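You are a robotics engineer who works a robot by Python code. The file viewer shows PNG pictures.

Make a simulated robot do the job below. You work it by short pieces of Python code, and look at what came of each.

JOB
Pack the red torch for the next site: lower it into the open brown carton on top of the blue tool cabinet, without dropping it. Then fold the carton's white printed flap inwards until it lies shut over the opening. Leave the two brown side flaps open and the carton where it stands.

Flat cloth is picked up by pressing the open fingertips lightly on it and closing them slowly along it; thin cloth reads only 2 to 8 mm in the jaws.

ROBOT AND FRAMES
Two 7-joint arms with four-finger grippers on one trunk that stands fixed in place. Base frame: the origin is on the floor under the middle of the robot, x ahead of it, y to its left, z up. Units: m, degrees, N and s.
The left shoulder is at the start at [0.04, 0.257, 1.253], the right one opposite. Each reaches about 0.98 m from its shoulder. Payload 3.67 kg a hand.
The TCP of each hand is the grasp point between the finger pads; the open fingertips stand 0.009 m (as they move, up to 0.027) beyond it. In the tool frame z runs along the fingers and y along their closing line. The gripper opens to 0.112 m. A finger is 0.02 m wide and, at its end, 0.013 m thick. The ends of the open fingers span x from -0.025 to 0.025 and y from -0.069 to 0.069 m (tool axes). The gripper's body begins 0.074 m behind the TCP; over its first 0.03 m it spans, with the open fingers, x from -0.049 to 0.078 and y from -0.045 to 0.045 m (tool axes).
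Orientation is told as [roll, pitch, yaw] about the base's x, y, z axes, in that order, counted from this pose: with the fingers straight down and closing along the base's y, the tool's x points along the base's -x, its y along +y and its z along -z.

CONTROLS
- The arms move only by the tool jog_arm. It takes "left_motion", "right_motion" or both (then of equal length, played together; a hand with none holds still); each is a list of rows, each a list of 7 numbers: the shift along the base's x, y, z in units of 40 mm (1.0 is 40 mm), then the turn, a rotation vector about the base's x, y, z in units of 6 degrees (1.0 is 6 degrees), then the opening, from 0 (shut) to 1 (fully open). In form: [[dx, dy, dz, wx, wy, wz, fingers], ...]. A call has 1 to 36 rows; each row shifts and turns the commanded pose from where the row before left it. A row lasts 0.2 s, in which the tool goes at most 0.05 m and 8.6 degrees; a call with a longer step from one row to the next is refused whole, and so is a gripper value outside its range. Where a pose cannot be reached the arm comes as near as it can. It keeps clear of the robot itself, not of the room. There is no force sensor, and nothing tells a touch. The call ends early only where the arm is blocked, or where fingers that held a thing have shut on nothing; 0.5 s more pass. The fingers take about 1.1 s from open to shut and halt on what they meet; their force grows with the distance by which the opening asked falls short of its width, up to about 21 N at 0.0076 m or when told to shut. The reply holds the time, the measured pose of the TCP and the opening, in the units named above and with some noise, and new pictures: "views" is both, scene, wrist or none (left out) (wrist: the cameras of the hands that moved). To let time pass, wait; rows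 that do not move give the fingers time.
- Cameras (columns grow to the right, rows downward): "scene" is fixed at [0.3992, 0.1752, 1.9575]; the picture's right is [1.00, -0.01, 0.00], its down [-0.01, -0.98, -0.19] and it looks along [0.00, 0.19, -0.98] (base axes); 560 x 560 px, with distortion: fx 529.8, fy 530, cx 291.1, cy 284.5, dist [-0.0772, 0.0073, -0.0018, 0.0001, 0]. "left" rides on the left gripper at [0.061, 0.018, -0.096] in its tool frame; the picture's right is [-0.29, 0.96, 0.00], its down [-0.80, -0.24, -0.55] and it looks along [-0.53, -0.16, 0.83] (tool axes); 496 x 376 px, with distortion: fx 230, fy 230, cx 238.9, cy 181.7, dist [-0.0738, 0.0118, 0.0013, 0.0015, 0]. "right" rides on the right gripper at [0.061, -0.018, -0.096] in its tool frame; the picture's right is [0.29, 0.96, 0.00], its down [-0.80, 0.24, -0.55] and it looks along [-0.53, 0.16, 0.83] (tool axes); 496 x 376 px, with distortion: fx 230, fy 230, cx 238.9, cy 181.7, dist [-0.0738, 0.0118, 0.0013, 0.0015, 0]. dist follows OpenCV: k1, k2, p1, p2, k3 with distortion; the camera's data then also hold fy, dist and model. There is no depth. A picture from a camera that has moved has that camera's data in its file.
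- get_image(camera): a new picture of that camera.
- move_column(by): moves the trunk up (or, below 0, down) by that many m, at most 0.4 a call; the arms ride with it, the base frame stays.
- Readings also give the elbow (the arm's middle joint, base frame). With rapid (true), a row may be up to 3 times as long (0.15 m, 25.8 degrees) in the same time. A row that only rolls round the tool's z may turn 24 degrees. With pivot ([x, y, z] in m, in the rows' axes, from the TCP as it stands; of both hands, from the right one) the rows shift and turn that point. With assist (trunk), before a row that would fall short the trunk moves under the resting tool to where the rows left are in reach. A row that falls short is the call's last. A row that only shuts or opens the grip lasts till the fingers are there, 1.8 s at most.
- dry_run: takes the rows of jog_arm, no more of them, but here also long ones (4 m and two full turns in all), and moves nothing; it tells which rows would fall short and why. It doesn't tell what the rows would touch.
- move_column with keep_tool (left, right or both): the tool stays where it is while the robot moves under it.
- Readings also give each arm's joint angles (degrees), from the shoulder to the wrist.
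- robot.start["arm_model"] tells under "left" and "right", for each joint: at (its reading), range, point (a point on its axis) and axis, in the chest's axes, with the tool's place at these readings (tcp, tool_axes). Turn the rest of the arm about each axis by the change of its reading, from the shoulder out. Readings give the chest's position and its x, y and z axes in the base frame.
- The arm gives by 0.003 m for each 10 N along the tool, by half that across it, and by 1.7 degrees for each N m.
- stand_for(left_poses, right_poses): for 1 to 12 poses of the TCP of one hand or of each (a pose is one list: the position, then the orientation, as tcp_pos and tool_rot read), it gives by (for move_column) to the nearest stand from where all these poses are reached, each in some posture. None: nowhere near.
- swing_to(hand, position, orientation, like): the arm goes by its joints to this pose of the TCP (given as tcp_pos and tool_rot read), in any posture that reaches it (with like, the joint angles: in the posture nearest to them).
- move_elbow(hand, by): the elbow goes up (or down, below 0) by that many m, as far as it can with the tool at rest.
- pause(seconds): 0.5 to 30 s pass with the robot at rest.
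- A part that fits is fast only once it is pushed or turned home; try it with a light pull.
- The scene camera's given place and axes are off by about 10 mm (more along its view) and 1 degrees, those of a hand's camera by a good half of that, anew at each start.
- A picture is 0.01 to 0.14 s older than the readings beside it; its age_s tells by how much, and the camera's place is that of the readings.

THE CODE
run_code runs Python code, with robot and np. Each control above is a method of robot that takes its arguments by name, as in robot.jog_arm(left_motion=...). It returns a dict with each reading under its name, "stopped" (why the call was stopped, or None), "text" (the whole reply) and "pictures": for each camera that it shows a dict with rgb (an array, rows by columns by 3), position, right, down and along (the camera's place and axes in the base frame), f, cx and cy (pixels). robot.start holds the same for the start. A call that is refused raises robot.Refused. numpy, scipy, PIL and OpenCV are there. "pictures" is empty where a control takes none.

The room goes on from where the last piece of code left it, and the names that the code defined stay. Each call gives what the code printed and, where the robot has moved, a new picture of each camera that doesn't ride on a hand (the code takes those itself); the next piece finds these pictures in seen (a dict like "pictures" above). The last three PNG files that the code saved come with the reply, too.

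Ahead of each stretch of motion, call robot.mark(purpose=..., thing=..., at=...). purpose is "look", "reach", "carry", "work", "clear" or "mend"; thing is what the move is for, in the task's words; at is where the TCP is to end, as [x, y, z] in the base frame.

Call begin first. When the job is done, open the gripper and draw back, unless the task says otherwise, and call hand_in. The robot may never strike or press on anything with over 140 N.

Request:
begin()

```text
The code runs in /workdir/runs/start0.
time_s: 0.0
left_tcp_pos: [0.4667, 0.5352, 1.3072]
left_tool_rot: [-0.1, 0.0, -0.2]
left_finger_gap: 0.112
left_joint angles: [1.5, 125.6, 7.9, 90.3, 126.0, -97.6, 4.8]
left_elbow: [0.0666, 0.5396, 1.4605]
right_tcp_pos: [0.503, 0.0742, 1.2524]
right_tool_rot: [0.1, 0.0, -0.1]
right_finger_gap: 0.112
right_joint angles: [126.9, 10.7, -102.9, 83.2, -53.7, 89.9, -111.7]
right_elbow: [0.3254, -0.2899, 1.4579]
trunk travel left (down, up): [-0.374, 0.14]
chest position: [0.004, 0.0031, 1.2523]
chest axes: [[1.0, 0.0, -0.004], [0.0, 1.0, -0.0023], [0.004, 0.0023, 1.0]]
at 0 s; pictures: scene
```

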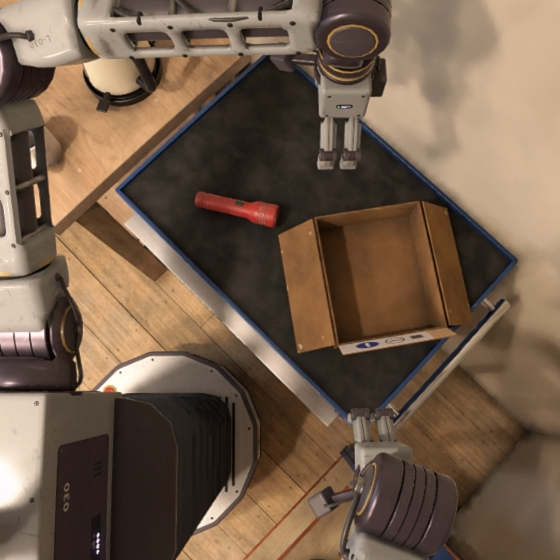

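```python
from PIL import Image
import cv2, json
print({k:v for k,v in robot.start.items() if k not in('pictures','text')})
P={}
for c in ['scene','left','right']:
    r=robot.get_image(camera=c)
    p=r['pictures'][c]; P[c]=p
    print(c,{k:v for k,v in p.items() if k!='rgb'})
    im=Image.fromarray(p['rgb']); im=im.resize((im.width*2,im.height*2),Image.LANCZOS); im.save(f'{c}0.png')
```

```text
{'stopped': None, 'time_s': 0.0, 'left_tcp_pos': [0.4667, 0.5352, 1.3072], 'left_tool_rot': [-0.1, 0.0, -0.2], 'left_finger_gap': 0.112, 'left_joint angles': [1.5, 125.6, 7.9, 90.3, 126.0, -97.6, 4.8], 'left_elbow': [0.0666, 0.5396, 1.4605], 'right_tcp_pos': [0.503, 0.0742, 1.2524], 'right_tool_rot': [0.1, 0.0, -0.1], 'right_finger_gap': 0.112, 'right_joint angles': [126.9, 10.7, -102.9, 83.2, -53.7, 89.9, -111.7], 'right_elbow': [0.3254, -0.2899, 1.4579], 'trunk travel left (down, up)': [-0.374, 0.14], 'chest position': [0.004, 0.0031, 1.2523], 'chest axes': [[1.0, 0.0, -0.004], [0.0, 1.0, -0.0023], [0.004, 0.0023, 1.0]], 'arm_model': {'left': {'at': [1.51, 125.65, 7.9, 90.28, 126.04, -97.56, 4.81], 'range': [[-66.0, 170.0], [-23.0, 147.0], [-147.0, 147.0], [2.0, 144.0], [-164.0, 164.0], [-115.0, 115.0], [-172.0, 172.0]], 'point': [[0.035, 0.1783, 0.0015], [0.035, 0.2537, 0.0016], [0.0332, 0.3393, 0.0632], [0.0607, 0.5363, 0.2116], [0.1865, 0.5517, 0.2482], [0.4545, 0.5288, 0.2859], [0.455, 0.5289, 0.2309]], 'axis': [[0.0, -1.0, -0.0023], [0.9995, -0.0001, 0.0303], [0.0177, -0.8113, -0.5843], [0.1617, 0.5791, -0.7991], [-0.9868, 0.0843, -0.1386], [-0.0847, -0.9964, -0.0028], [-0.0074, -0.0022, 1.0]], 'slides': [False, False, False, False, False, False, False], 'tcp': [0.4562, 0.5293, 0.0644], 'tool_axes': [[-1.0, 0.0009, -0.0073], [0.0009, 1.0, 0.0022], [0.0074, 0.0022, -1.0]]},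 'right': {'at': [126.94, 10.69, -102.85, 83.17, -53.67, 89.91, -111.67], 'range': [[-66.0, 170.0], [-23.0, 147.0], [-147.0, 147.0], [2.0, 144.0], [-164.0, 164.0], [-115.0, 115.0], [-172.0, 172.0]], 'point': [[0.035, -0.1839, 0.0006], [0.035, -0.2594, 0.0005], [0.1176, -0.2791, 0.063], [0.3193, -0.294, 0.2068], [0.3906, -0.1849, 0.2268], [0.491, 0.0675, 0.2282], [0.4915, 0.0677, 0.1732]], 'axis': [[0.0, -1.0, -0.0023], [0.6041, 0.0018, -0.7969], [0.7831, -0.1868, 0.5932], [-0.5561, 0.2168, 0.8024], [0.3697, 0.9291, 0.0052], [-0.9291, 0.3697, -0.0055], [0.0076, 0.0042, -1.0]], 'slides': [False, False, False, False, False, False, False], 'tcp': [0.4927, 0.0684, 0.0067], 'tool_axes': [[-1.0, 0.0005, -0.0076], [0.0005, 1.0, 0.0042], [0.0076, 0.0042, -1.0]]}}}
scene {'position': array([0.3992, 0.1752, 1.9575]), 'right': array([ 1.    , -0.0063,  0.    ]), 'down': array([-0.0062, -0.9815, -0.1913]), 'along': array([ 0.0012,  0.1913, -0.9815]), 'f': 529.8, 'cx': 291.1, 'cy': 284.5, 'fy': 530.0, 'dist': array([-0.0772,  0.0073, -0.0018,  0.0001,  0.    ]), 'model': 'radial', 'age_s': 0.121}
left {'position': array([0.4072, 0.5537, 1.4053]), 'right': array([ 0.2892,  0.9572, -0.0023]), 'down': array([ 0.7965, -0.2393,  0.5553]), 'along': array([ 0.5311, -0.1624, -0.8317]), 'f': 230.0, 'cx': 238.9, 'cy': 181.7, 'fy': 230.0, 'dist': array([-0.0738,  0.0118,  0.0013,  0.0015,  0.    ]), 'model': 'radial', 'age_s': 0.135}
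right {'position': array([0.4414, 0.0552, 1.3489]), 'right': array([-0.2865,  0.9581, -0.0011]), 'down': array([0.7976, 0.2391, 0.5537]), 'along': array([ 0.5308,  0.1576, -0.8327]), 'f': 230.0, 'cx': 238.9, 'cy': 181.7, 'fy': 230.0, 'dist': array([-0.0738,  0.0118,  0.0013,  0.0015,  0.    ]), 'model': 'radial', 'age_s': 0.122}
at 0 s; pictures: scene0.png, left0.png, right0.png
```

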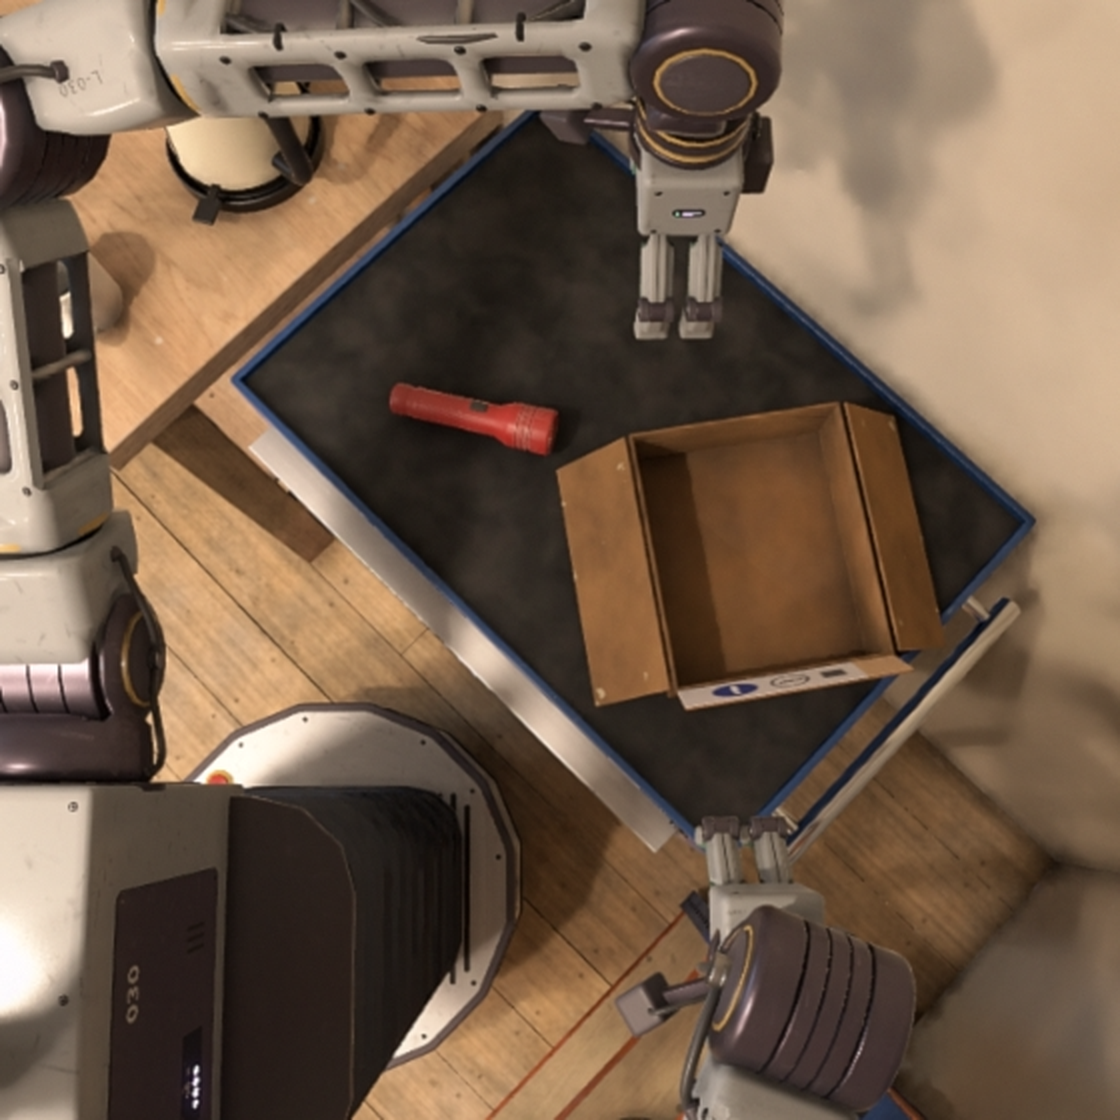

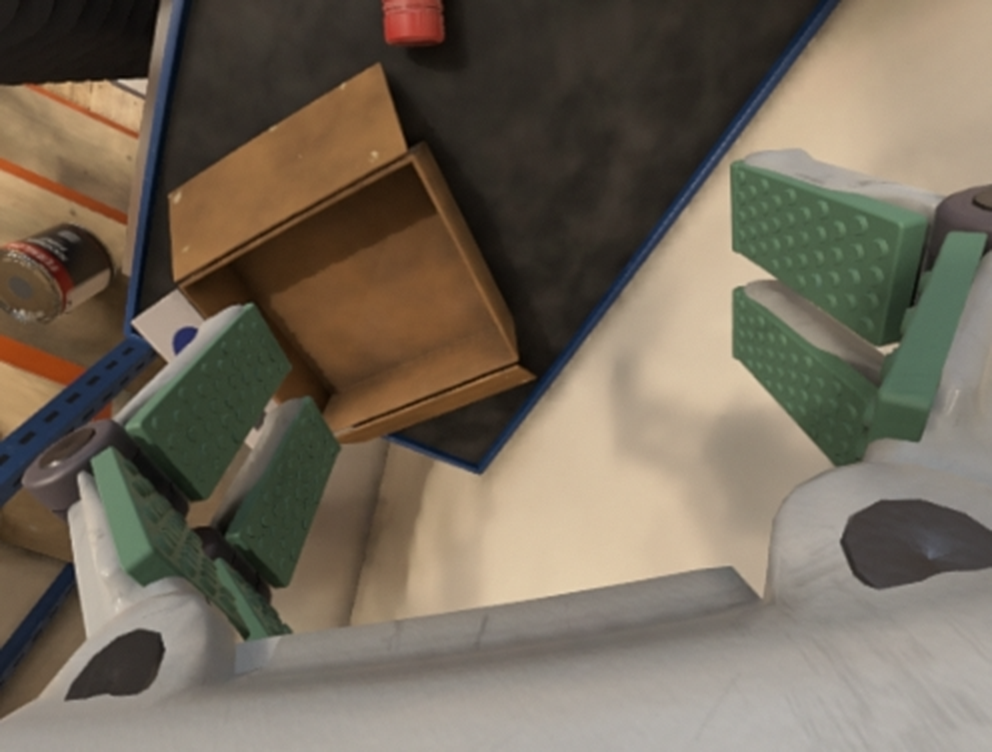

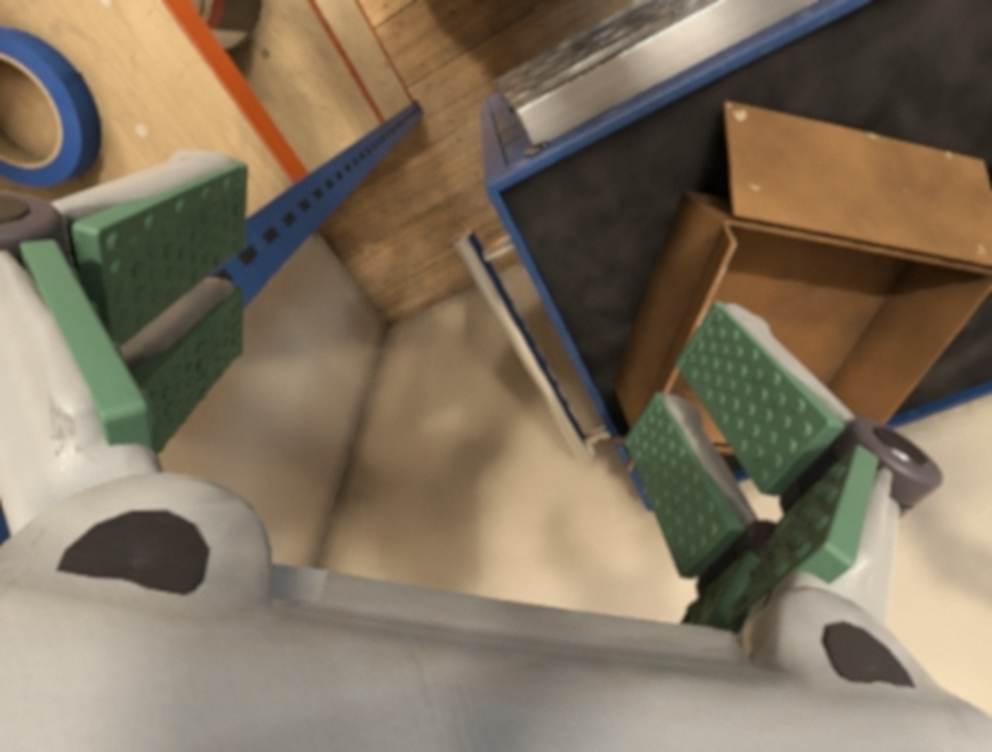

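```python
def crop(p,box,s,name,grid=10,gamma=1.0):
    from PIL import ImageDraw
    a=p['rgb']
    if gamma!=1: a=(255*(a/255.)**gamma).astype(np.uint8)
    im=Image.fromarray(a).crop(box); im=im.resize((im.width*s,im.height*s),Image.BICUBIC)
    d=ImageDraw.Draw(im)
    for x in range((box[0]//grid+1)*grid,box[2],grid):
        X=(x-box[0]+.5)*s; d.line([(X,0),(X,6)],fill='yellow'); 
        if x%(2*grid)==0: d.text((X-8,8),str(x),fill='yellow')
    for y in range((box[1]//grid+1)*grid,box[3],grid):
        Y=(y-box[1]+.5)*s; d.line([(0,Y),(6,Y)],fill='yellow'); 
        if y%(2*grid)==0: d.text((8,Y-5),str(y),fill='yellow')
    im.save(name)
def ray(p,u,v):
    K=np.array([[p['f'],0,p['cx']],[0,p['fy'],p['cy']],[0,0,1]])
    x,y=cv2.undistortPointsIter(np.array([[[u,v]]],float),K,np.array(p['dist']),None,None,(3,100,1e-9))[0,0]
    d=x*np.array(p['right'])+y*np.array(p['down'])+np.array(p['along'])
    return np.array(p['position']),d/np.linalg.norm(d)
def proj(p,X):
    X=np.atleast_2d(X)-p['position']; R=np.array([p['right'],p['down'],p['along']])
    K=np.array([[p['f'],0,p['cx']],[0,p['fy'],p['cy']],[0,0,1]])
    return cv2.projectPoints((X@R.T).astype(float),np.zeros(3),np.zeros(3),K,np.array(p['dist']))[0][:,0]
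def tri(obs):
    A=np.zeros((3,3));b=np.zeros(3);rs=[ray(*o) for o in obs]
    for o,d in rs:
        M=np.eye(3)-np.outer(d,d);A+=M;b+=M@o
    X=np.linalg.solve(A,b)
    return X,[round(float(np.linalg.norm(np.cross(X-o,d))),4) for o,d in rs]
def onz(p,u,v,z):
    o,d=ray(p,u,v); return o+d*(z-o[2])/d[2]
crop(P['scene'],(260,180,500,380),5,'a.png')
crop(P['left'],(50,0,290,250),4,'b.png')
crop(P['right'],(230,30,496,280),4,'c.png')
```

```text
at 0 s; pictures: a.png, b.png, c.png
```

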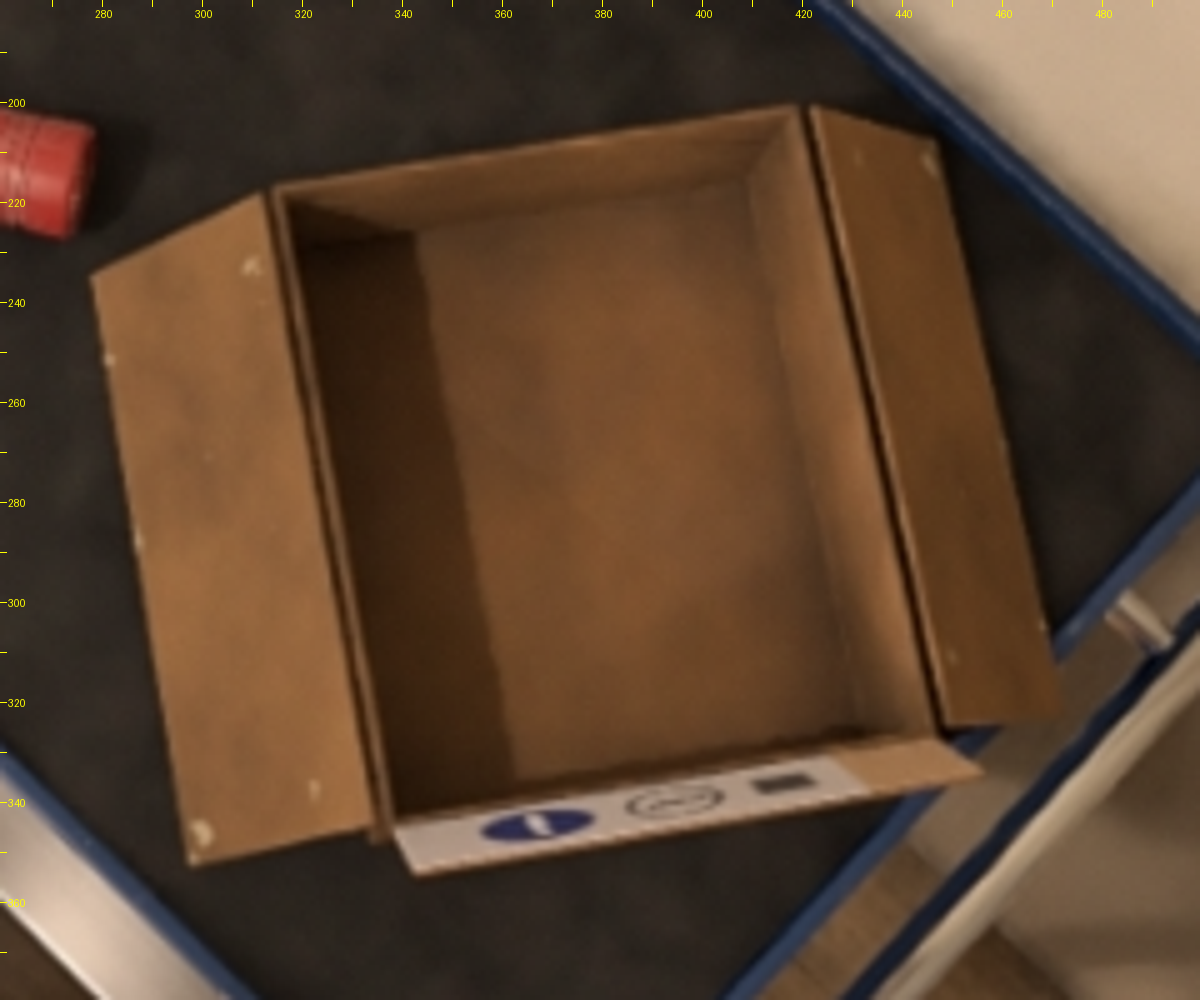

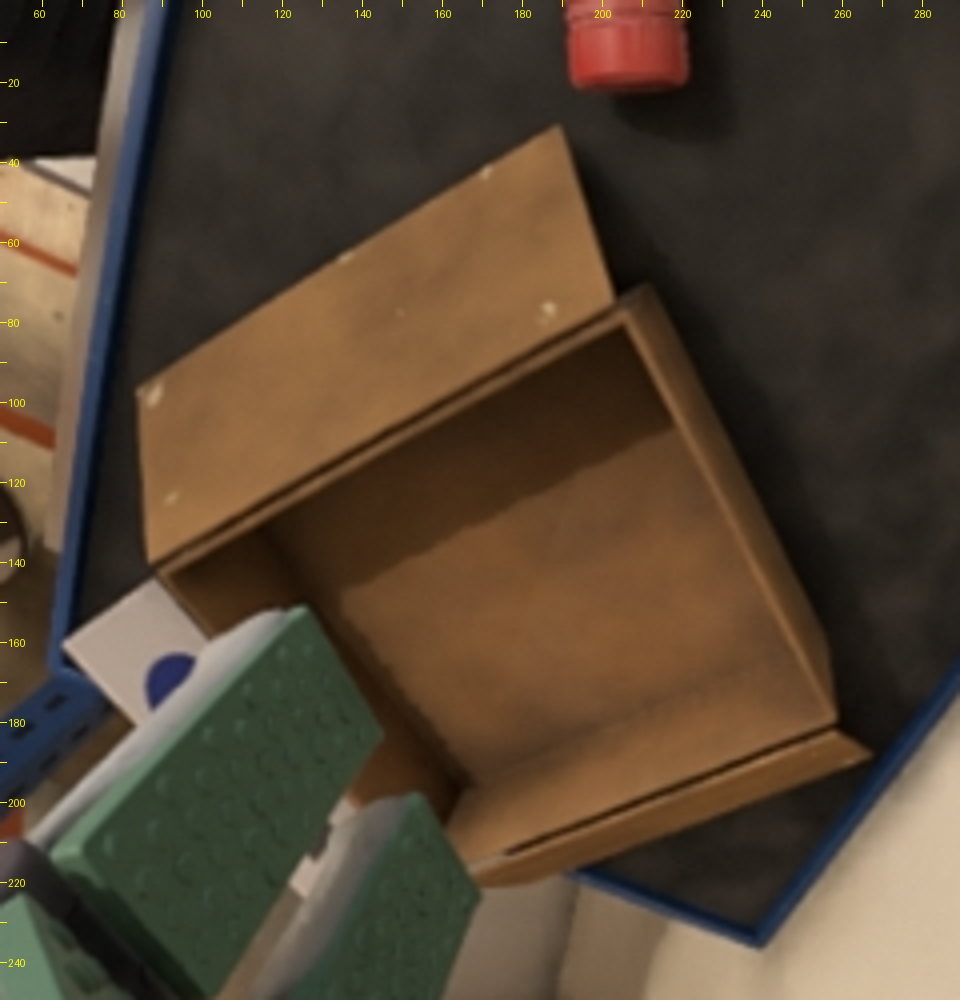

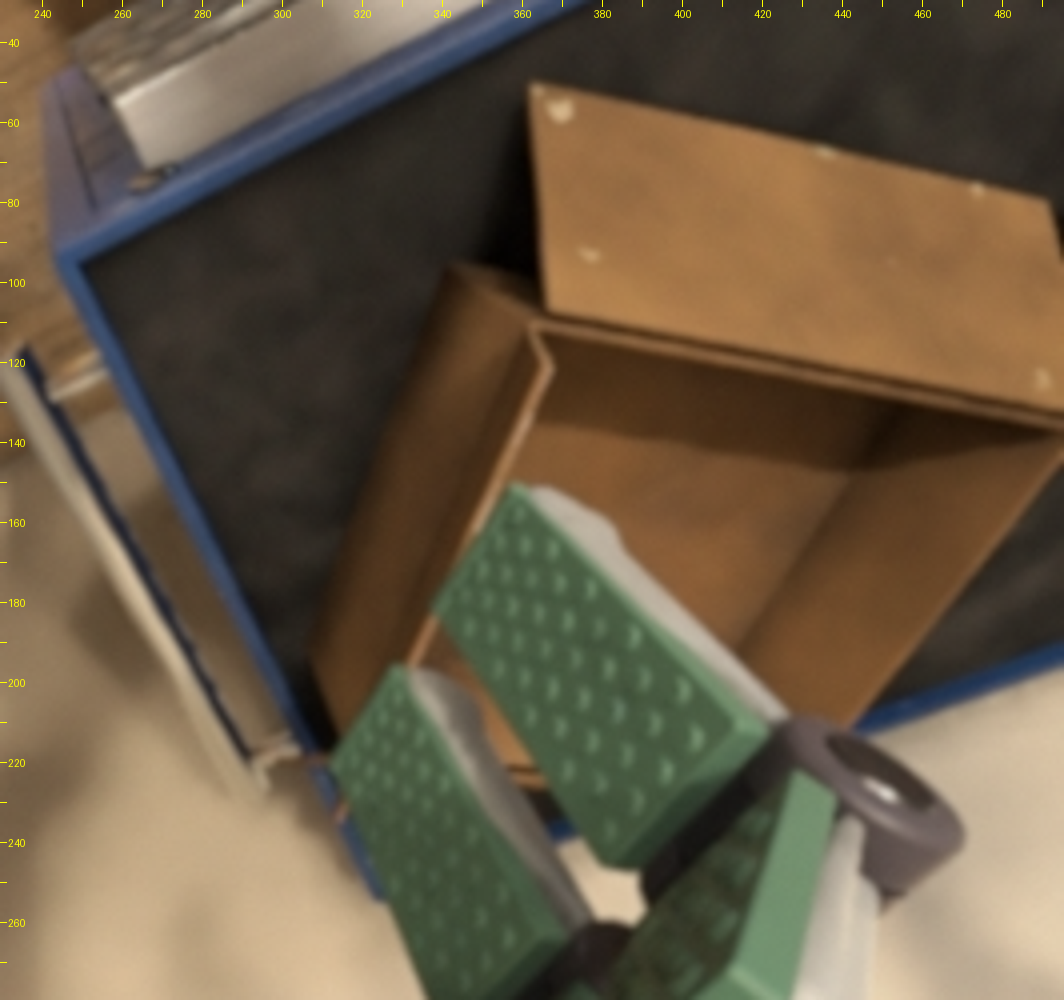

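```python
S=lambda X,Y:(P['scene'],260+X/5-.5,180+Y/5-.5)
L=lambda X,Y:(P['left'],50+X/4-.5,Y/4-.5)
R_=lambda X,Y:(P['right'],230+X/4-.5,30+Y/4-.5)
S2=lambda X,Y:(P['scene'],X/2-.5,Y/2-.5)
L2=lambda X,Y:(P['left'],X/2-.5,Y/2-.5)
R2=lambda X,Y:(P['right'],X/2-.5,Y/2-.5)
F={'speck1':[S(202,832),L(154,396),R_(560,110)],
'speck2':[S(315,790),L(171,498),R_(589,255)],
'speck3':[S(252,265),L(548,312),R_(1043,378)],
'speck4':[S(109,359),L(486,173),R_(977,190)],
'speck5':[S(138,541),L(346,257),R_(826,152)],
'sideflap near out':[S(190,867),L(136,389),R_(529,82)],
'sideflap far out':[S(90,276),L(559,124),R_(1047,201)],
'rim near-left':[S(386,826),L(163,573),R_(535,324)],
'rim far-left':[S(277,189),L(625,313)],
'rim far-right':[S(797,107),L(835,719)],
'flap tip left':[S(415,876),L(62,647),R_(550,368)],
'right flap far out':[S(936,141),L(873,756)],
'floor far right':[S(748,182),L(765,660)],
'floor near right':[S(865,730),L(470,783)],
'cab corner right':[S2(1034,520),L(762,946)],
}
for k,v in F.items():
    X,e=tri(v);print(k,X.round(4),e)
crop(P['scene'],(180,170,300,250),9,'a.png')
```

```text
speck1 [0.4156 0.25   0.972 ] [0.0011, 0.0042, 0.0047]
speck2 [0.4556 0.262  1.0179] [0.0003, 0.0037, 0.0035]
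speck3 [0.4359 0.456  1.0258] [0.0026, 0.0048, 0.0039]
speck4 [0.3817 0.437  0.9626] [0.0022, 0.0043, 0.0043]
speck5 [0.3923 0.3641 0.9636] [0.0014, 0.0041, 0.0045]
sideflap near out [0.4106 0.2376 0.9639] [0.0015, 0.0037, 0.0048]
sideflap far out [0.3743 0.4724 0.9597] [0.0033, 0.0046, 0.0045]
rim near-left [0.4811 0.248  1.0328] [0.002, 0.005, 0.003]
rim far-left [0.4478 0.4849 1.0193] [0.0026, 0.0026]
rim far-right [0.6418 0.5149 1.0359] [0.0068, 0.0068]
flap tip left [0.4852 0.2277 1.0851] [0.0014, 0.0043, 0.0029]
right flap far out [0.7116 0.5233 0.9758] [0.0072, 0.0072]
floor far right [0.6239 0.4911 1.0057] [0.0001, 0.0001]
floor near right [0.6709 0.2895 0.9663] [0.0041, 0.0041]
cab corner right [0.8423 0.4182 0.9754] [0.0072, 0.0072]
at 0 s; pictures: a.png
```

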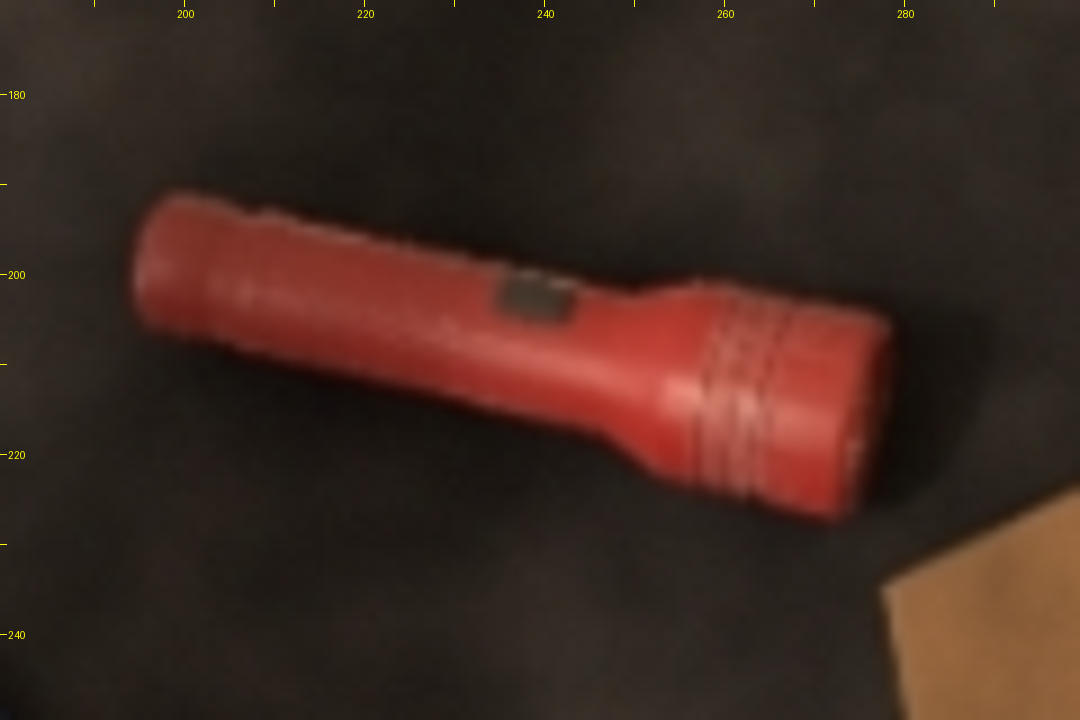

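```python
from scipy.optimize import least_squares
from scipy.spatial.transform import Rotation as Rot
crop(P['left'],(50,0,290,250),4,'b.png',gamma=0.6)
crop(P['scene'],(260,180,500,380),5,'a.png',gamma=0.6)
F2={k:v for k,v in F.items() if k not in('floor far right',)}
F2['cab near']=[L(52,668),R_(56,257)]
F2['cab corner right']=[S2(1034,520),L(762,946),R_(378,900)]
keys=list(F2)
def adj(p,d):
    q=dict(p);Rm=Rot.from_rotvec(d[3:]).as_matrix()
    q['position']=p['position']+d[:3]
    for a in('right','down','along'):q[a]=Rm@p[a]
    return q
names=['scene','left','right']
def nm(p): return [n for n in names if P[n] is p][0]
def res(x):
    cams={n:adj(P[n],x[6*i:6*i+6]) for i,n in enumerate(names)}
    X=dict(zip(keys,x[18:].reshape(-1,3)));r=[]
    for k in keys:
        for p,u,v in F2[k]: r+=list((proj(cams[nm(p)],X[k])[0]-[u,v])/0.6)
    for i,s in enumerate([1,.6,.6]):
        r+=list(x[6*i:6*i+3]/(0.007*s))+list(x[6*i+3:6*i+6]/(np.radians(.7)*s))
    for a,b in[('rim near-left','rim far-left'),('rim far-left','rim far-right'),('sideflap near out','sideflap far out'),('cab near','cab corner right')]:
        r.append((X[a][2]-X[b][2])/0.001)
    return np.array(r)
x0=np.r_[np.zeros(18),np.concatenate([tri(F2[k])[0] for k in keys])]
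s=least_squares(res,x0,loss='soft_l1');x=s.x
for i,n in enumerate(names):print(n,x[6*i:6*i+3].round(4),np.degrees(x[6*i+3:6*i+6]).round(2))
for k,X in zip(keys,x[18:].reshape(-1,3)):print(k,X.round(4))
print(np.round(s.fun,1))
C={n:adj(P[n],x[6*i:6*i+6]) for i,n in enumerate(names)}
```

```text
scene [-0.0005  0.0025  0.016 ] [-0.02 -0.02 -0.36]
left [-0.0006 -0.0044 -0.0016] [-0.01  0.25 -0.02]
right [ 0.0008  0.0026 -0.0008] [ 0.76 -0.67  0.07]
speck1 [0.4167 0.253  0.9806]
speck2 [0.4562 0.2646 1.0258]
speck3 [0.4367 0.4566 1.0366]
speck4 [0.3836 0.4379 0.9745]
speck5 [0.3938 0.3661 0.9743]
sideflap near out [0.4116 0.2407 0.9725]
sideflap far out [0.3764 0.4727 0.9725]
rim near-left [0.4815 0.2507 1.0401]
rim far-left [0.446  0.4847 1.04  ]
rim far-right [0.6416 0.5148 1.04  ]
flap tip left [0.4853 0.2305 1.0909]
right flap far out [0.7132 0.5232 0.9762]
floor near right [0.6707 0.2892 0.9687]
cab corner right [0.848  0.4167 0.9702]
cab near [0.525  0.0933 0.9703]
[ 0.1  0.6  0.1 -0.2  0.3  0.2 -0.2  0.   0.2  0.5  0.1 -0.2 -0.4  0.1
 -0.  -0.1 -0.1  0.5  0.2  0.1 -0.  -0.2  0.   0.  -0.  -0.2 -0.1 -0.
 -0.1  0.  -0.3  0.4  0.3  0.2  0.2  0.1  0.2 -0.5 -0.3 -0.1 -0.1  0.
  1.2 -0.4 -0.3 -0.3 -0.  -0.4 -0.8  0.   0.2  0.5  0.1 -0.1 -0.1 -0.
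  0.3 -0.9 -0.4 -0.  -0.3 -0.2  0.1 -0.1 -0.1 -0.1 -0.6  0.3  0.6  0.7
  0.5  0.4 -0.3 -0.4  1.1  0.2  0.2 -0.3 -0.2  0.  -0.1  0.4  2.3 -0.
 -0.  -0.5 -0.2 -1.  -0.4 -0.   0.6 -0.1  0.2  0.6 -0.2  1.8 -1.6  0.2
  0.   0.   0.   0.2]
at 0 s; pictures: b.png, a.png
```

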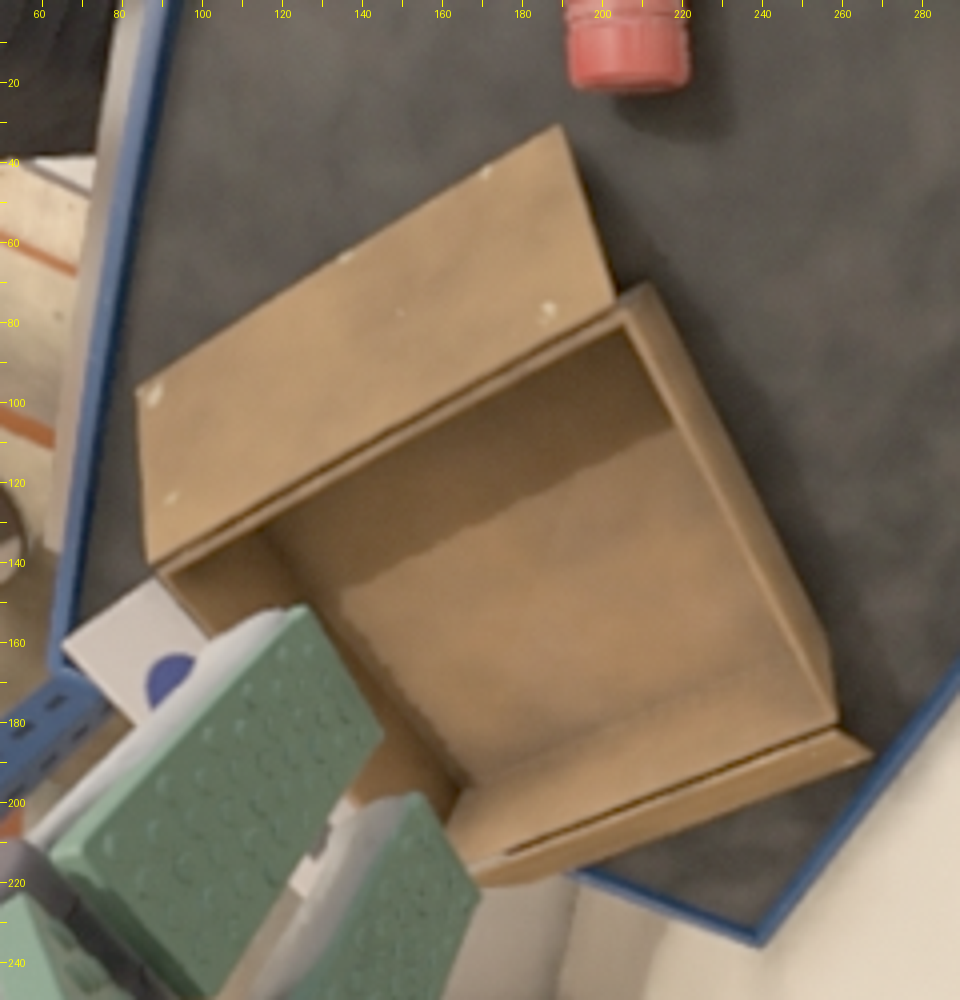

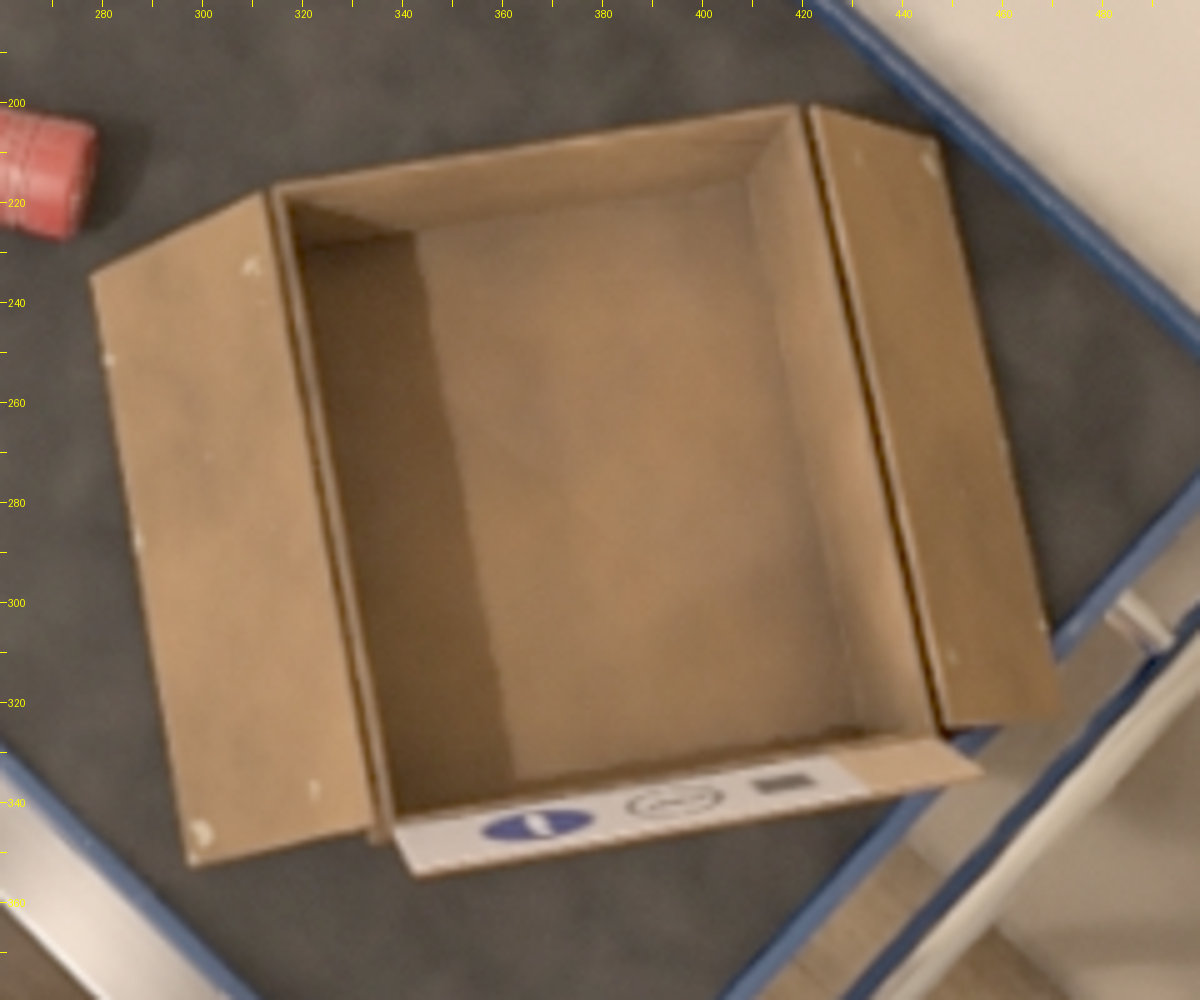

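```python
XB=dict(zip(keys,x[18:].reshape(-1,3)))
def cc(o): return (C[nm(o[0])],o[1],o[2])
def zvert(o,xy):
    p,d=ray(*cc(o)); t=np.dot(np.array(xy)-p[:2],d[:2])/np.dot(d[:2],d[:2]); return p+t*d
print(zvert(L(648,283),XB['rim far-left'][:2]+[-.002,.002]))
print(zvert(R_(452,263),XB['rim near-left'][:2]+[-.002,-.002]))
print(zvert(L(829,648),XB['rim far-right'][:2]+[.002,.002]))
T=lambda X,Y:(C['scene'],180+X/9-.5,170+Y/9-.5)
print('head corners',tri([T(888,322),cc(L(689,80))]),tri([T(843,522),cc(L(572,83))]))
for z in(0.975,0.982):
    a=onz(*T(148,257),z);b=onz(*T(868,422),z+.006);print(a,b,np.linalg.norm(b-a),np.degrees(np.arctan2(*(b-a)[1::-1])))
    print('barrel',onz(*T(420,245),z),onz(*T(388,385),z),'switch',onz(*T(535,297),z+.018))
print('flap right tip',onz(*cc(S(984,773)),1.091),'hinge r',onz(*cc(S(940,738)),1.04),'hinge l',onz(*cc(S(392,826)),1.04))
print(robot.stand_for(left_poses=[[0.285,0.52,0.98,0,0,-12],[0.56,0.39,0.985,0,0,-80],[0.56,0.39,0.985,0,0,-45]],right_poses=[[0.58,0.22,1.08,0,0,8],[0.575,0.31,1.04,0,0,8]]))
```

```text
[0.44416094 0.48679028 0.97366839]
[0.47973951 0.24862746 0.96777001]
[0.64346621 0.51607102 0.96759179]
head corners (array([0.37849976, 0.52843505, 0.98463897]), [0.0003, 0.0003]) (array([0.36689838, 0.48450232, 0.98108557]), [0.0012, 0.0012])
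[0.21436085 0.54941024 0.975     ] [0.37360697 0.50693921 0.981     ] 0.16492153873968465 -14.933228227035238
barrel [0.27466964 0.55124483 0.975     ] [0.26804943 0.51889758 0.975     ] switch [0.30200624 0.53225213 0.993     ]
[0.21565315 0.54680427 0.982     ] [0.37378398 0.50461703 0.988     ] 0.16377155659271322 -14.937852230051742
barrel [0.27553916 0.54862601 0.982     ] [0.26896536 0.51650552 0.982     ] switch [0.30269657 0.52972082 1.        ]
flap right tip [0.67784857 0.26075124 1.091     ] hinge r [0.67892222 0.27832074 1.04      ] hinge l [0.48239099 0.25029077 1.04      ]
{'stopped': None, 'text': 'by: None', 'by': None, 'pictures': {}}
at 0 s; pictures: scene
```

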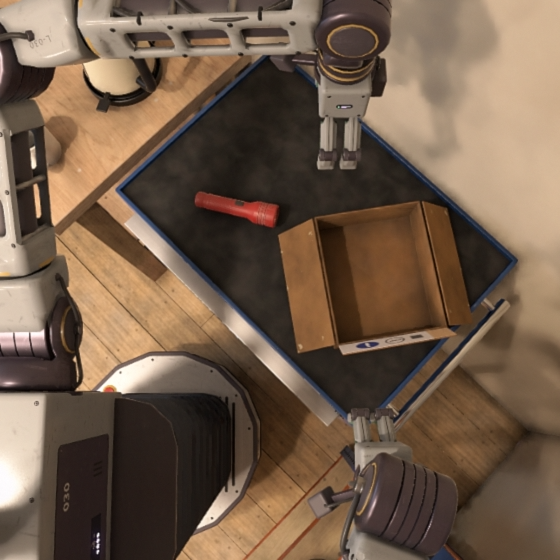

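```python
for p in [[0.295,0.527,0.98,0,0,-15],[0.56,0.39,0.985,0,0,-80],[0.56,0.39,0.985,0,0,-45],[0.56,0.39,0.985,0,0,-15],[0.58,0.21,1.08,0,0,8],[0.575,0.31,1.04,0,0,8]]:
    print('L',p,robot.stand_for(left_poses=[p])['by'])
for p in [[0.58,0.21,1.08,0,0,8],[0.575,0.31,1.04,0,0,8],[0.575,0.31,1.04,30,0,8],[0.575,0.31,1.04,45,0,8]]:
    print('R',p,robot.stand_for(right_poses=[p])['by'])
def Rrpy(r): return Rot.from_euler('xyz',r,degrees=True)
def rows_from(poses,start):
    # poses: list of (pos,rpy,grip) one per row
    out=[];p0,r0=np.array(start[0],float),Rrpy(start[1])
    for p,r,g in poses:
        p=np.array(p,float);r=Rrpy(r)
        out.append([*((p-p0)/.04),*(np.degrees((r*r0.inv()).as_rotvec())/6),float(g)]);p0,r0=p,r
    return [[float(v) for v in o] for o in out]
from scipy.interpolate import PchipInterpolator
def path(way,n,ease=True):
    # way: list of [x,y,z,r,p,y,g]
    W=np.array(way,float);d=np.r_[0,np.cumsum(np.maximum(np.linalg.norm(np.diff(W[:,:3],axis=0),axis=1),np.linalg.norm(np.diff(W[:,3:6],axis=0),axis=1)*0.003)+1e-6)]
    f=PchipInterpolator(d/d[-1],W);t=np.arange(1,n+1)/n
    if ease: t=.5*t+.5*(.5-.5*np.cos(np.pi*t))
    Q=f(t)
    return rows_from([(q[:3],q[3:6],np.clip(q[6],0,1)) for q in Q],(W[0,:3],W[0,3:6]))
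st=robot.start
cur=[*st['left_tcp_pos'],*st['left_tool_rot']]
seq=[[0.295,0.527,1.07,0,0,-15],[0.295,0.527,0.98,0,0,-15],[0.31,0.52,1.1,0,0,-15],[0.56,0.39,1.1,0,0,-60],[0.56,0.39,.985,0,0,-60],[0.56,0.39,1.13,0,0,-60],[0.585,0.21,1.13,0,0,-81.5],[0.585,0.21,1.07,0,0,-81.5],[0.575,0.31,1.04,0,0,-81.5]]
print(robot.dry_run(left_motion=rows_from([(q[:3],q[3:],1) for q in seq],(cur[:3],cur[3:])))['text'])
seq=seq[:6]+[[0.585,0.21,1.13,0,0,8.5],[0.585,0.21,1.07,0,0,8.5],[0.575,0.31,1.04,0,0,8.5]]
print(robot.dry_run(left_motion=rows_from([(q[:3],q[3:],1) for q in seq],(cur[:3],cur[3:])))['text'])
```

```text
L [0.295, 0.527, 0.98, 0, 0, -15] 0.0
L [0.56, 0.39, 0.985, 0, 0, -80] 0.0
L [0.56, 0.39, 0.985, 0, 0, -45] 0.0
L [0.56, 0.39, 0.985, 0, 0, -15] 0.0
L [0.58, 0.21, 1.08, 0, 0, 8] 0.0
L [0.575, 0.31, 1.04, 0, 0, 8] 0.0
R [0.58, 0.21, 1.08, 0, 0, 8] 0.0
R [0.575, 0.31, 1.04, 0, 0, 8] None
R [0.575, 0.31, 1.04, 30, 0, 8] 0.0
R [0.575, 0.31, 1.04, 45, 0, 8] 0.0
every row is in reach
every row is in reach
at 0 s; pictures: scene
```

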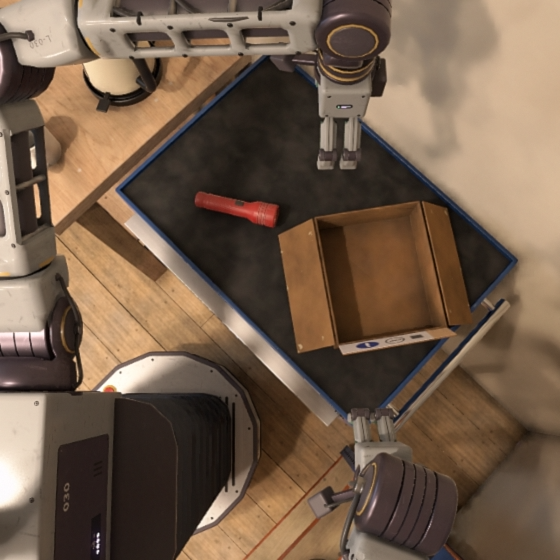

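```python
robot.mark(purpose='reach',thing='red torch',at=[0.297,0.526,0.985])
cmdL=[0.297,0.526,1.07,0,0,-15,0.65]
rows=path([cur+[1],[0.325,0.528,1.15,0,0,-12,0.72],cmdL],11)
r=robot.jog_arm(left_motion=rows,views='both');print(r['text'])
P1=r['pictures']
crop(P1['left'],(0,0,496,376),2,'a.png',grid=20)
```

```text
time_s: 3.3
left_tcp_pos: [0.2953, 0.5238, 1.0738]
left_tool_rot: [0.2, 0.1, -14.7]
left_finger_gap: 0.0741
left_joint angles: [44.4, 130.4, -52.9, 132.1, 110.4, -71.3, -6.9]
left_elbow: [-0.0915, 0.5392, 1.417]
right_tcp_pos: [0.5032, 0.0743, 1.2526]
right_tool_rot: [0.0, 0.1, -0.1]
right_finger_gap: 0.112
right_joint angles: [126.8, 10.6, -102.9, 82.9, -53.7, 90.0, -111.8]
right_elbow: [0.3226, -0.2871, 1.4587]
left joints allow a turn about the tool's z of: [170.0, -190.0]
trunk travel left (down, up): [-0.374, 0.14]
chest position: [0.0045, 0.0042, 1.2521]
chest axes: [[1.0, 0.0, -0.0032], [0.0, 1.0, -0.0023], [0.0032, 0.0023, 1.0]]
at 3 s; pictures: scene, a.png
```

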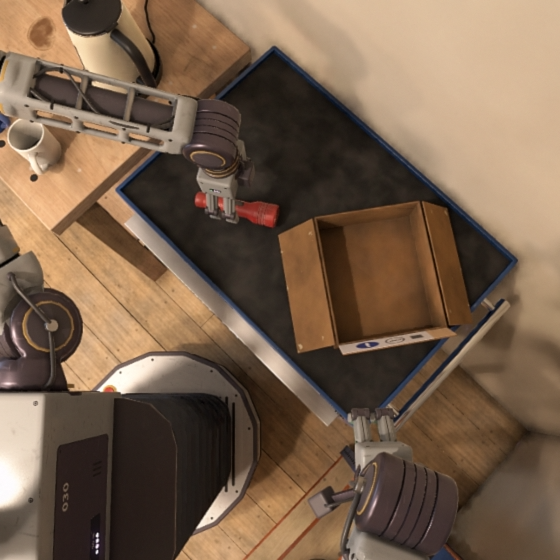

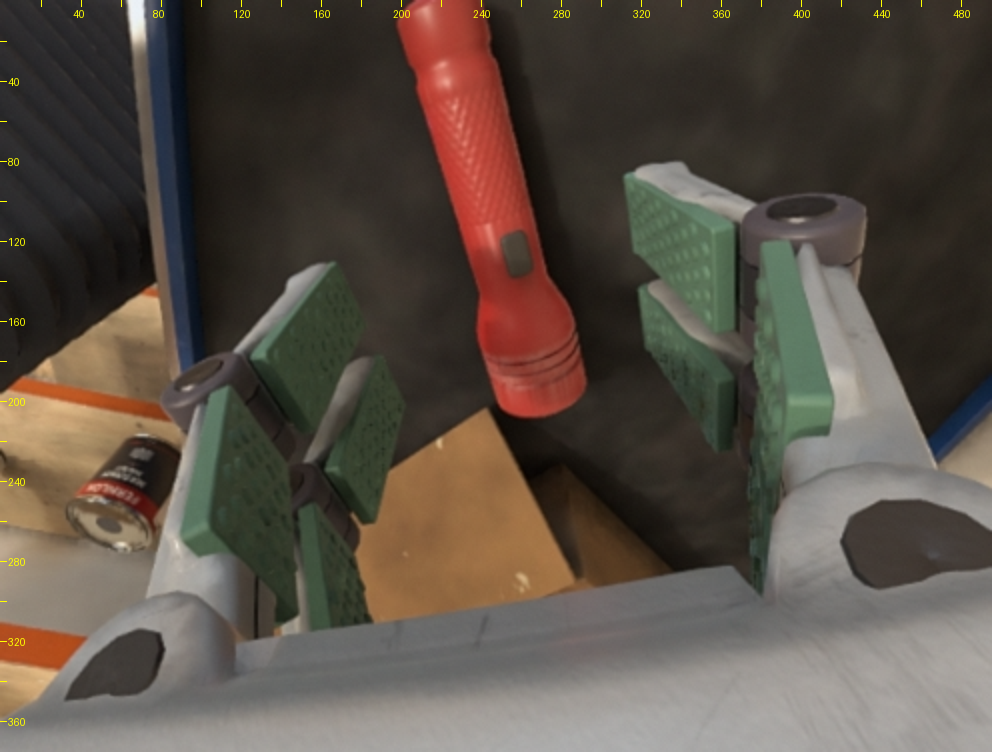

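```python
r=robot.get_image(camera='left');print(r['text']);pl1=r['pictures']['left'];print(pl1['position'],P1['left']['position'])
crop(pl1,(180,90,350,320),5,'a.png')
crop(P['left'],(90,60,400,240),4,'b.png')
```

```text
taken
[0.2408 0.5557 1.1699] [0.2408 0.5557 1.1699]
at 3 s; pictures: a.png, b.png
```

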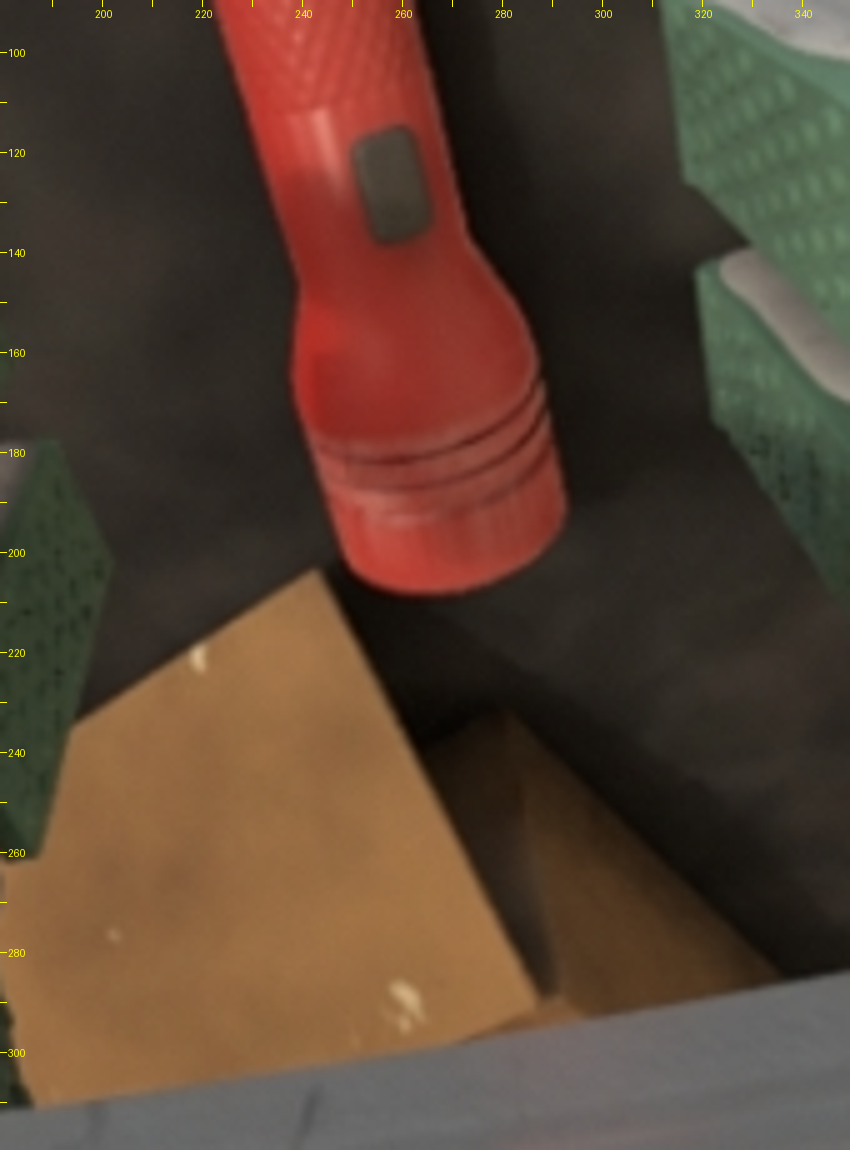

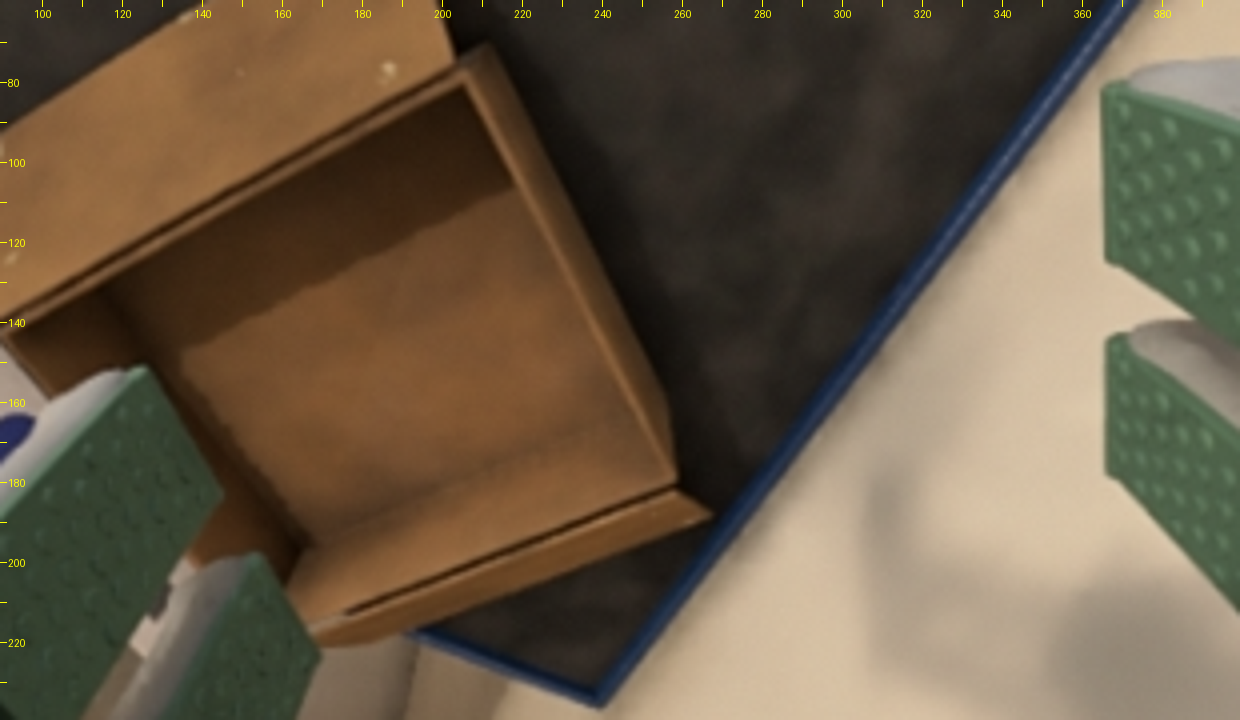

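```python
L1=lambda X,Y:(pl1,180+X/5-.5,90+Y/5-.5)
F3={k:list(v) for k,v in F2.items()}
F3['speck3'].append(L1(405,1003));F3['speck4'].append(L1(198,658));F3['sideflap far out'].append(L1(317,567))
F3['speck6']=[L1(114,935),L(401,313),S(209,456)]
F3['switch']=[L1(391,185),(P['scene'],)+T(535,297)[1:]]
F3['foot fl']=[L1(510,708),L(648,283)]
F3['sideflap far top']=[L1(540,1005),L(615,303),S(263,193)]
camof={id(P['scene']):0,id(P['left']):1,id(P['right']):2,id(pl1):1}
def adj2(p,d):
    M=np.array([p['right'],p['down'],p['along']]).T;q=dict(p)
    q['position']=p['position']+M@d[:3];M2=M@Rot.from_rotvec(d[3:]).as_matrix()
    q['right'],q['down'],q['along']=M2.T;return q
def BA(FF,extra=None):
    keys=list(FF)
    def res(x):
        X=dict(zip(keys,x[18:].reshape(-1,3)));r=[];cache={}
        for k in keys:
            for p,u,v in FF[k]:
                i=camof[id(p)]
                if id(p) not in cache: cache[id(p)]=adj2(p,x[6*i:6*i+6])
                r+=list((proj(cache[id(p)],X[k])[0]-[u,v])/0.6)
        for i,s in enumerate([1,.6,.6]):
            r+=list(x[6*i:6*i+3]/(np.array([.006,.006,.012])*s))+list(x[6*i+3:6*i+6]/(np.radians(.7)*s))
        for a,b in[('rim near-left','rim far-left'),('rim far-left','rim far-right'),('sideflap near out','sideflap far out'),('cab near','cab corner right')]:
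            r.append((X[a][2]-X[b][2])/0.001)
        return np.array(r)
    s=least_squares(res,np.r_[np.zeros(18),np.concatenate([tri(FF[k])[0] for k in keys])],loss='soft_l1')
    return s.x[:18].reshape(3,6),dict(zip(keys,s.x[18:].reshape(-1,3))),s
D,XB,s=BA(F3)
print(D[:,:3].round(4),np.degrees(D[:,3:]).round(2),np.abs(s.fun).max())
for k,X in XB.items():print(k,X.round(4))
q=adj2(pl1,D[1])
for z in(0.978,0.984):
    print([onz(q,u/2,v/2,z).round(4) for u,v in[(426,110),(504,92),(474,270),(541,252),(499,404),(586,380)]])
# pad corners in tool frame, open hand
q0=adj2(P['left'],D[1]);tcp=np.array(st['left_tcp_pos'])
for qq in (P['left'],q0):
  print([(onz(qq,90+X/4-.5,60+Y/4-.5,tcp[2]-.009)-tcp).round(4) for X,Y in[(147,366),(224,495),(258,553),(322,657),(1102,86),(1105,262),(1106,338),(1106,473)]])
```

```text
[[ 0.0013 -0.0052 -0.0143]
 [-0.0031  0.0004  0.0047]
 [ 0.0022  0.0005  0.0039]] [[ 0.01  0.02  0.4 ]
 [ 0.49 -0.09  0.06]
 [-0.76  0.45  0.28]] 2.005542421654288
speck1 [0.4171 0.2536 0.9771]
speck2 [0.4568 0.2653 1.0223]
speck3 [0.4377 0.4574 1.0339]
speck4 [0.3841 0.4388 0.9711]
speck5 [0.3943 0.367  0.9709]
sideflap near out [0.412  0.2413 0.9689]
sideflap far out [0.377  0.4742 0.9689]
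rim near-left [0.4823 0.2513 1.0367]
rim far-left [0.447  0.4857 1.0367]
rim far-right [0.6427 0.5157 1.0367]
flap tip left [0.4861 0.2312 1.0876]
right flap far out [0.7144 0.5242 0.9726]
floor near right [0.6717 0.2898 0.9644]
cab corner right [0.8495 0.4174 0.9658]
cab near [0.5257 0.0934 0.966 ]
speck6 [0.4214 0.3922 1.0045]
switch [0.3022 0.5325 0.9919]
foot fl [0.4463 0.4886 0.9606]
sideflap far top [0.4421 0.4838 1.0409]
[array([0.242 , 0.5298, 0.978 ]), array([0.2518, 0.557 , 0.978 ]), array([0.3043, 0.512 , 0.978 ]), array([0.3123, 0.5404, 0.978 ]), array([0.3734, 0.4844, 0.978 ]), array([0.3832, 0.5292, 0.978 ])]
[array([0.242 , 0.5305, 0.984 ]), array([0.2515, 0.5569, 0.984 ]), array([0.3023, 0.5132, 0.984 ]), array([0.31  , 0.5408, 0.984 ]), array([0.3692, 0.4866, 0.984 ]), array([0.3787, 0.5299, 0.984 ])]
[array([-0.0267, -0.0534, -0.009 ]), array([-0.0055, -0.0538, -0.009 ]), array([ 0.0053, -0.0541, -0.009 ]), array([ 0.0273, -0.0544, -0.009 ]), array([-0.0266,  0.0668, -0.009 ]), array([-0.0053,  0.0668, -0.009 ]), array([ 0.0053,  0.0669, -0.009 ]), array([ 0.0269,  0.067 , -0.009 ])]
[array([-0.027 , -0.0544, -0.009 ]), array([-0.0067, -0.0547, -0.009 ]), array([ 0.0036, -0.055 , -0.009 ]), array([ 0.0245, -0.0552, -0.009 ]), array([-0.0267,  0.0613, -0.009 ]), array([-0.0062,  0.0612, -0.009 ]), array([ 0.0039,  0.0612, -0.009 ]), array([ 0.0245,  0.0612, -0.009 ])]
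at 3 s; pictures: none, as the robot has not moved
```

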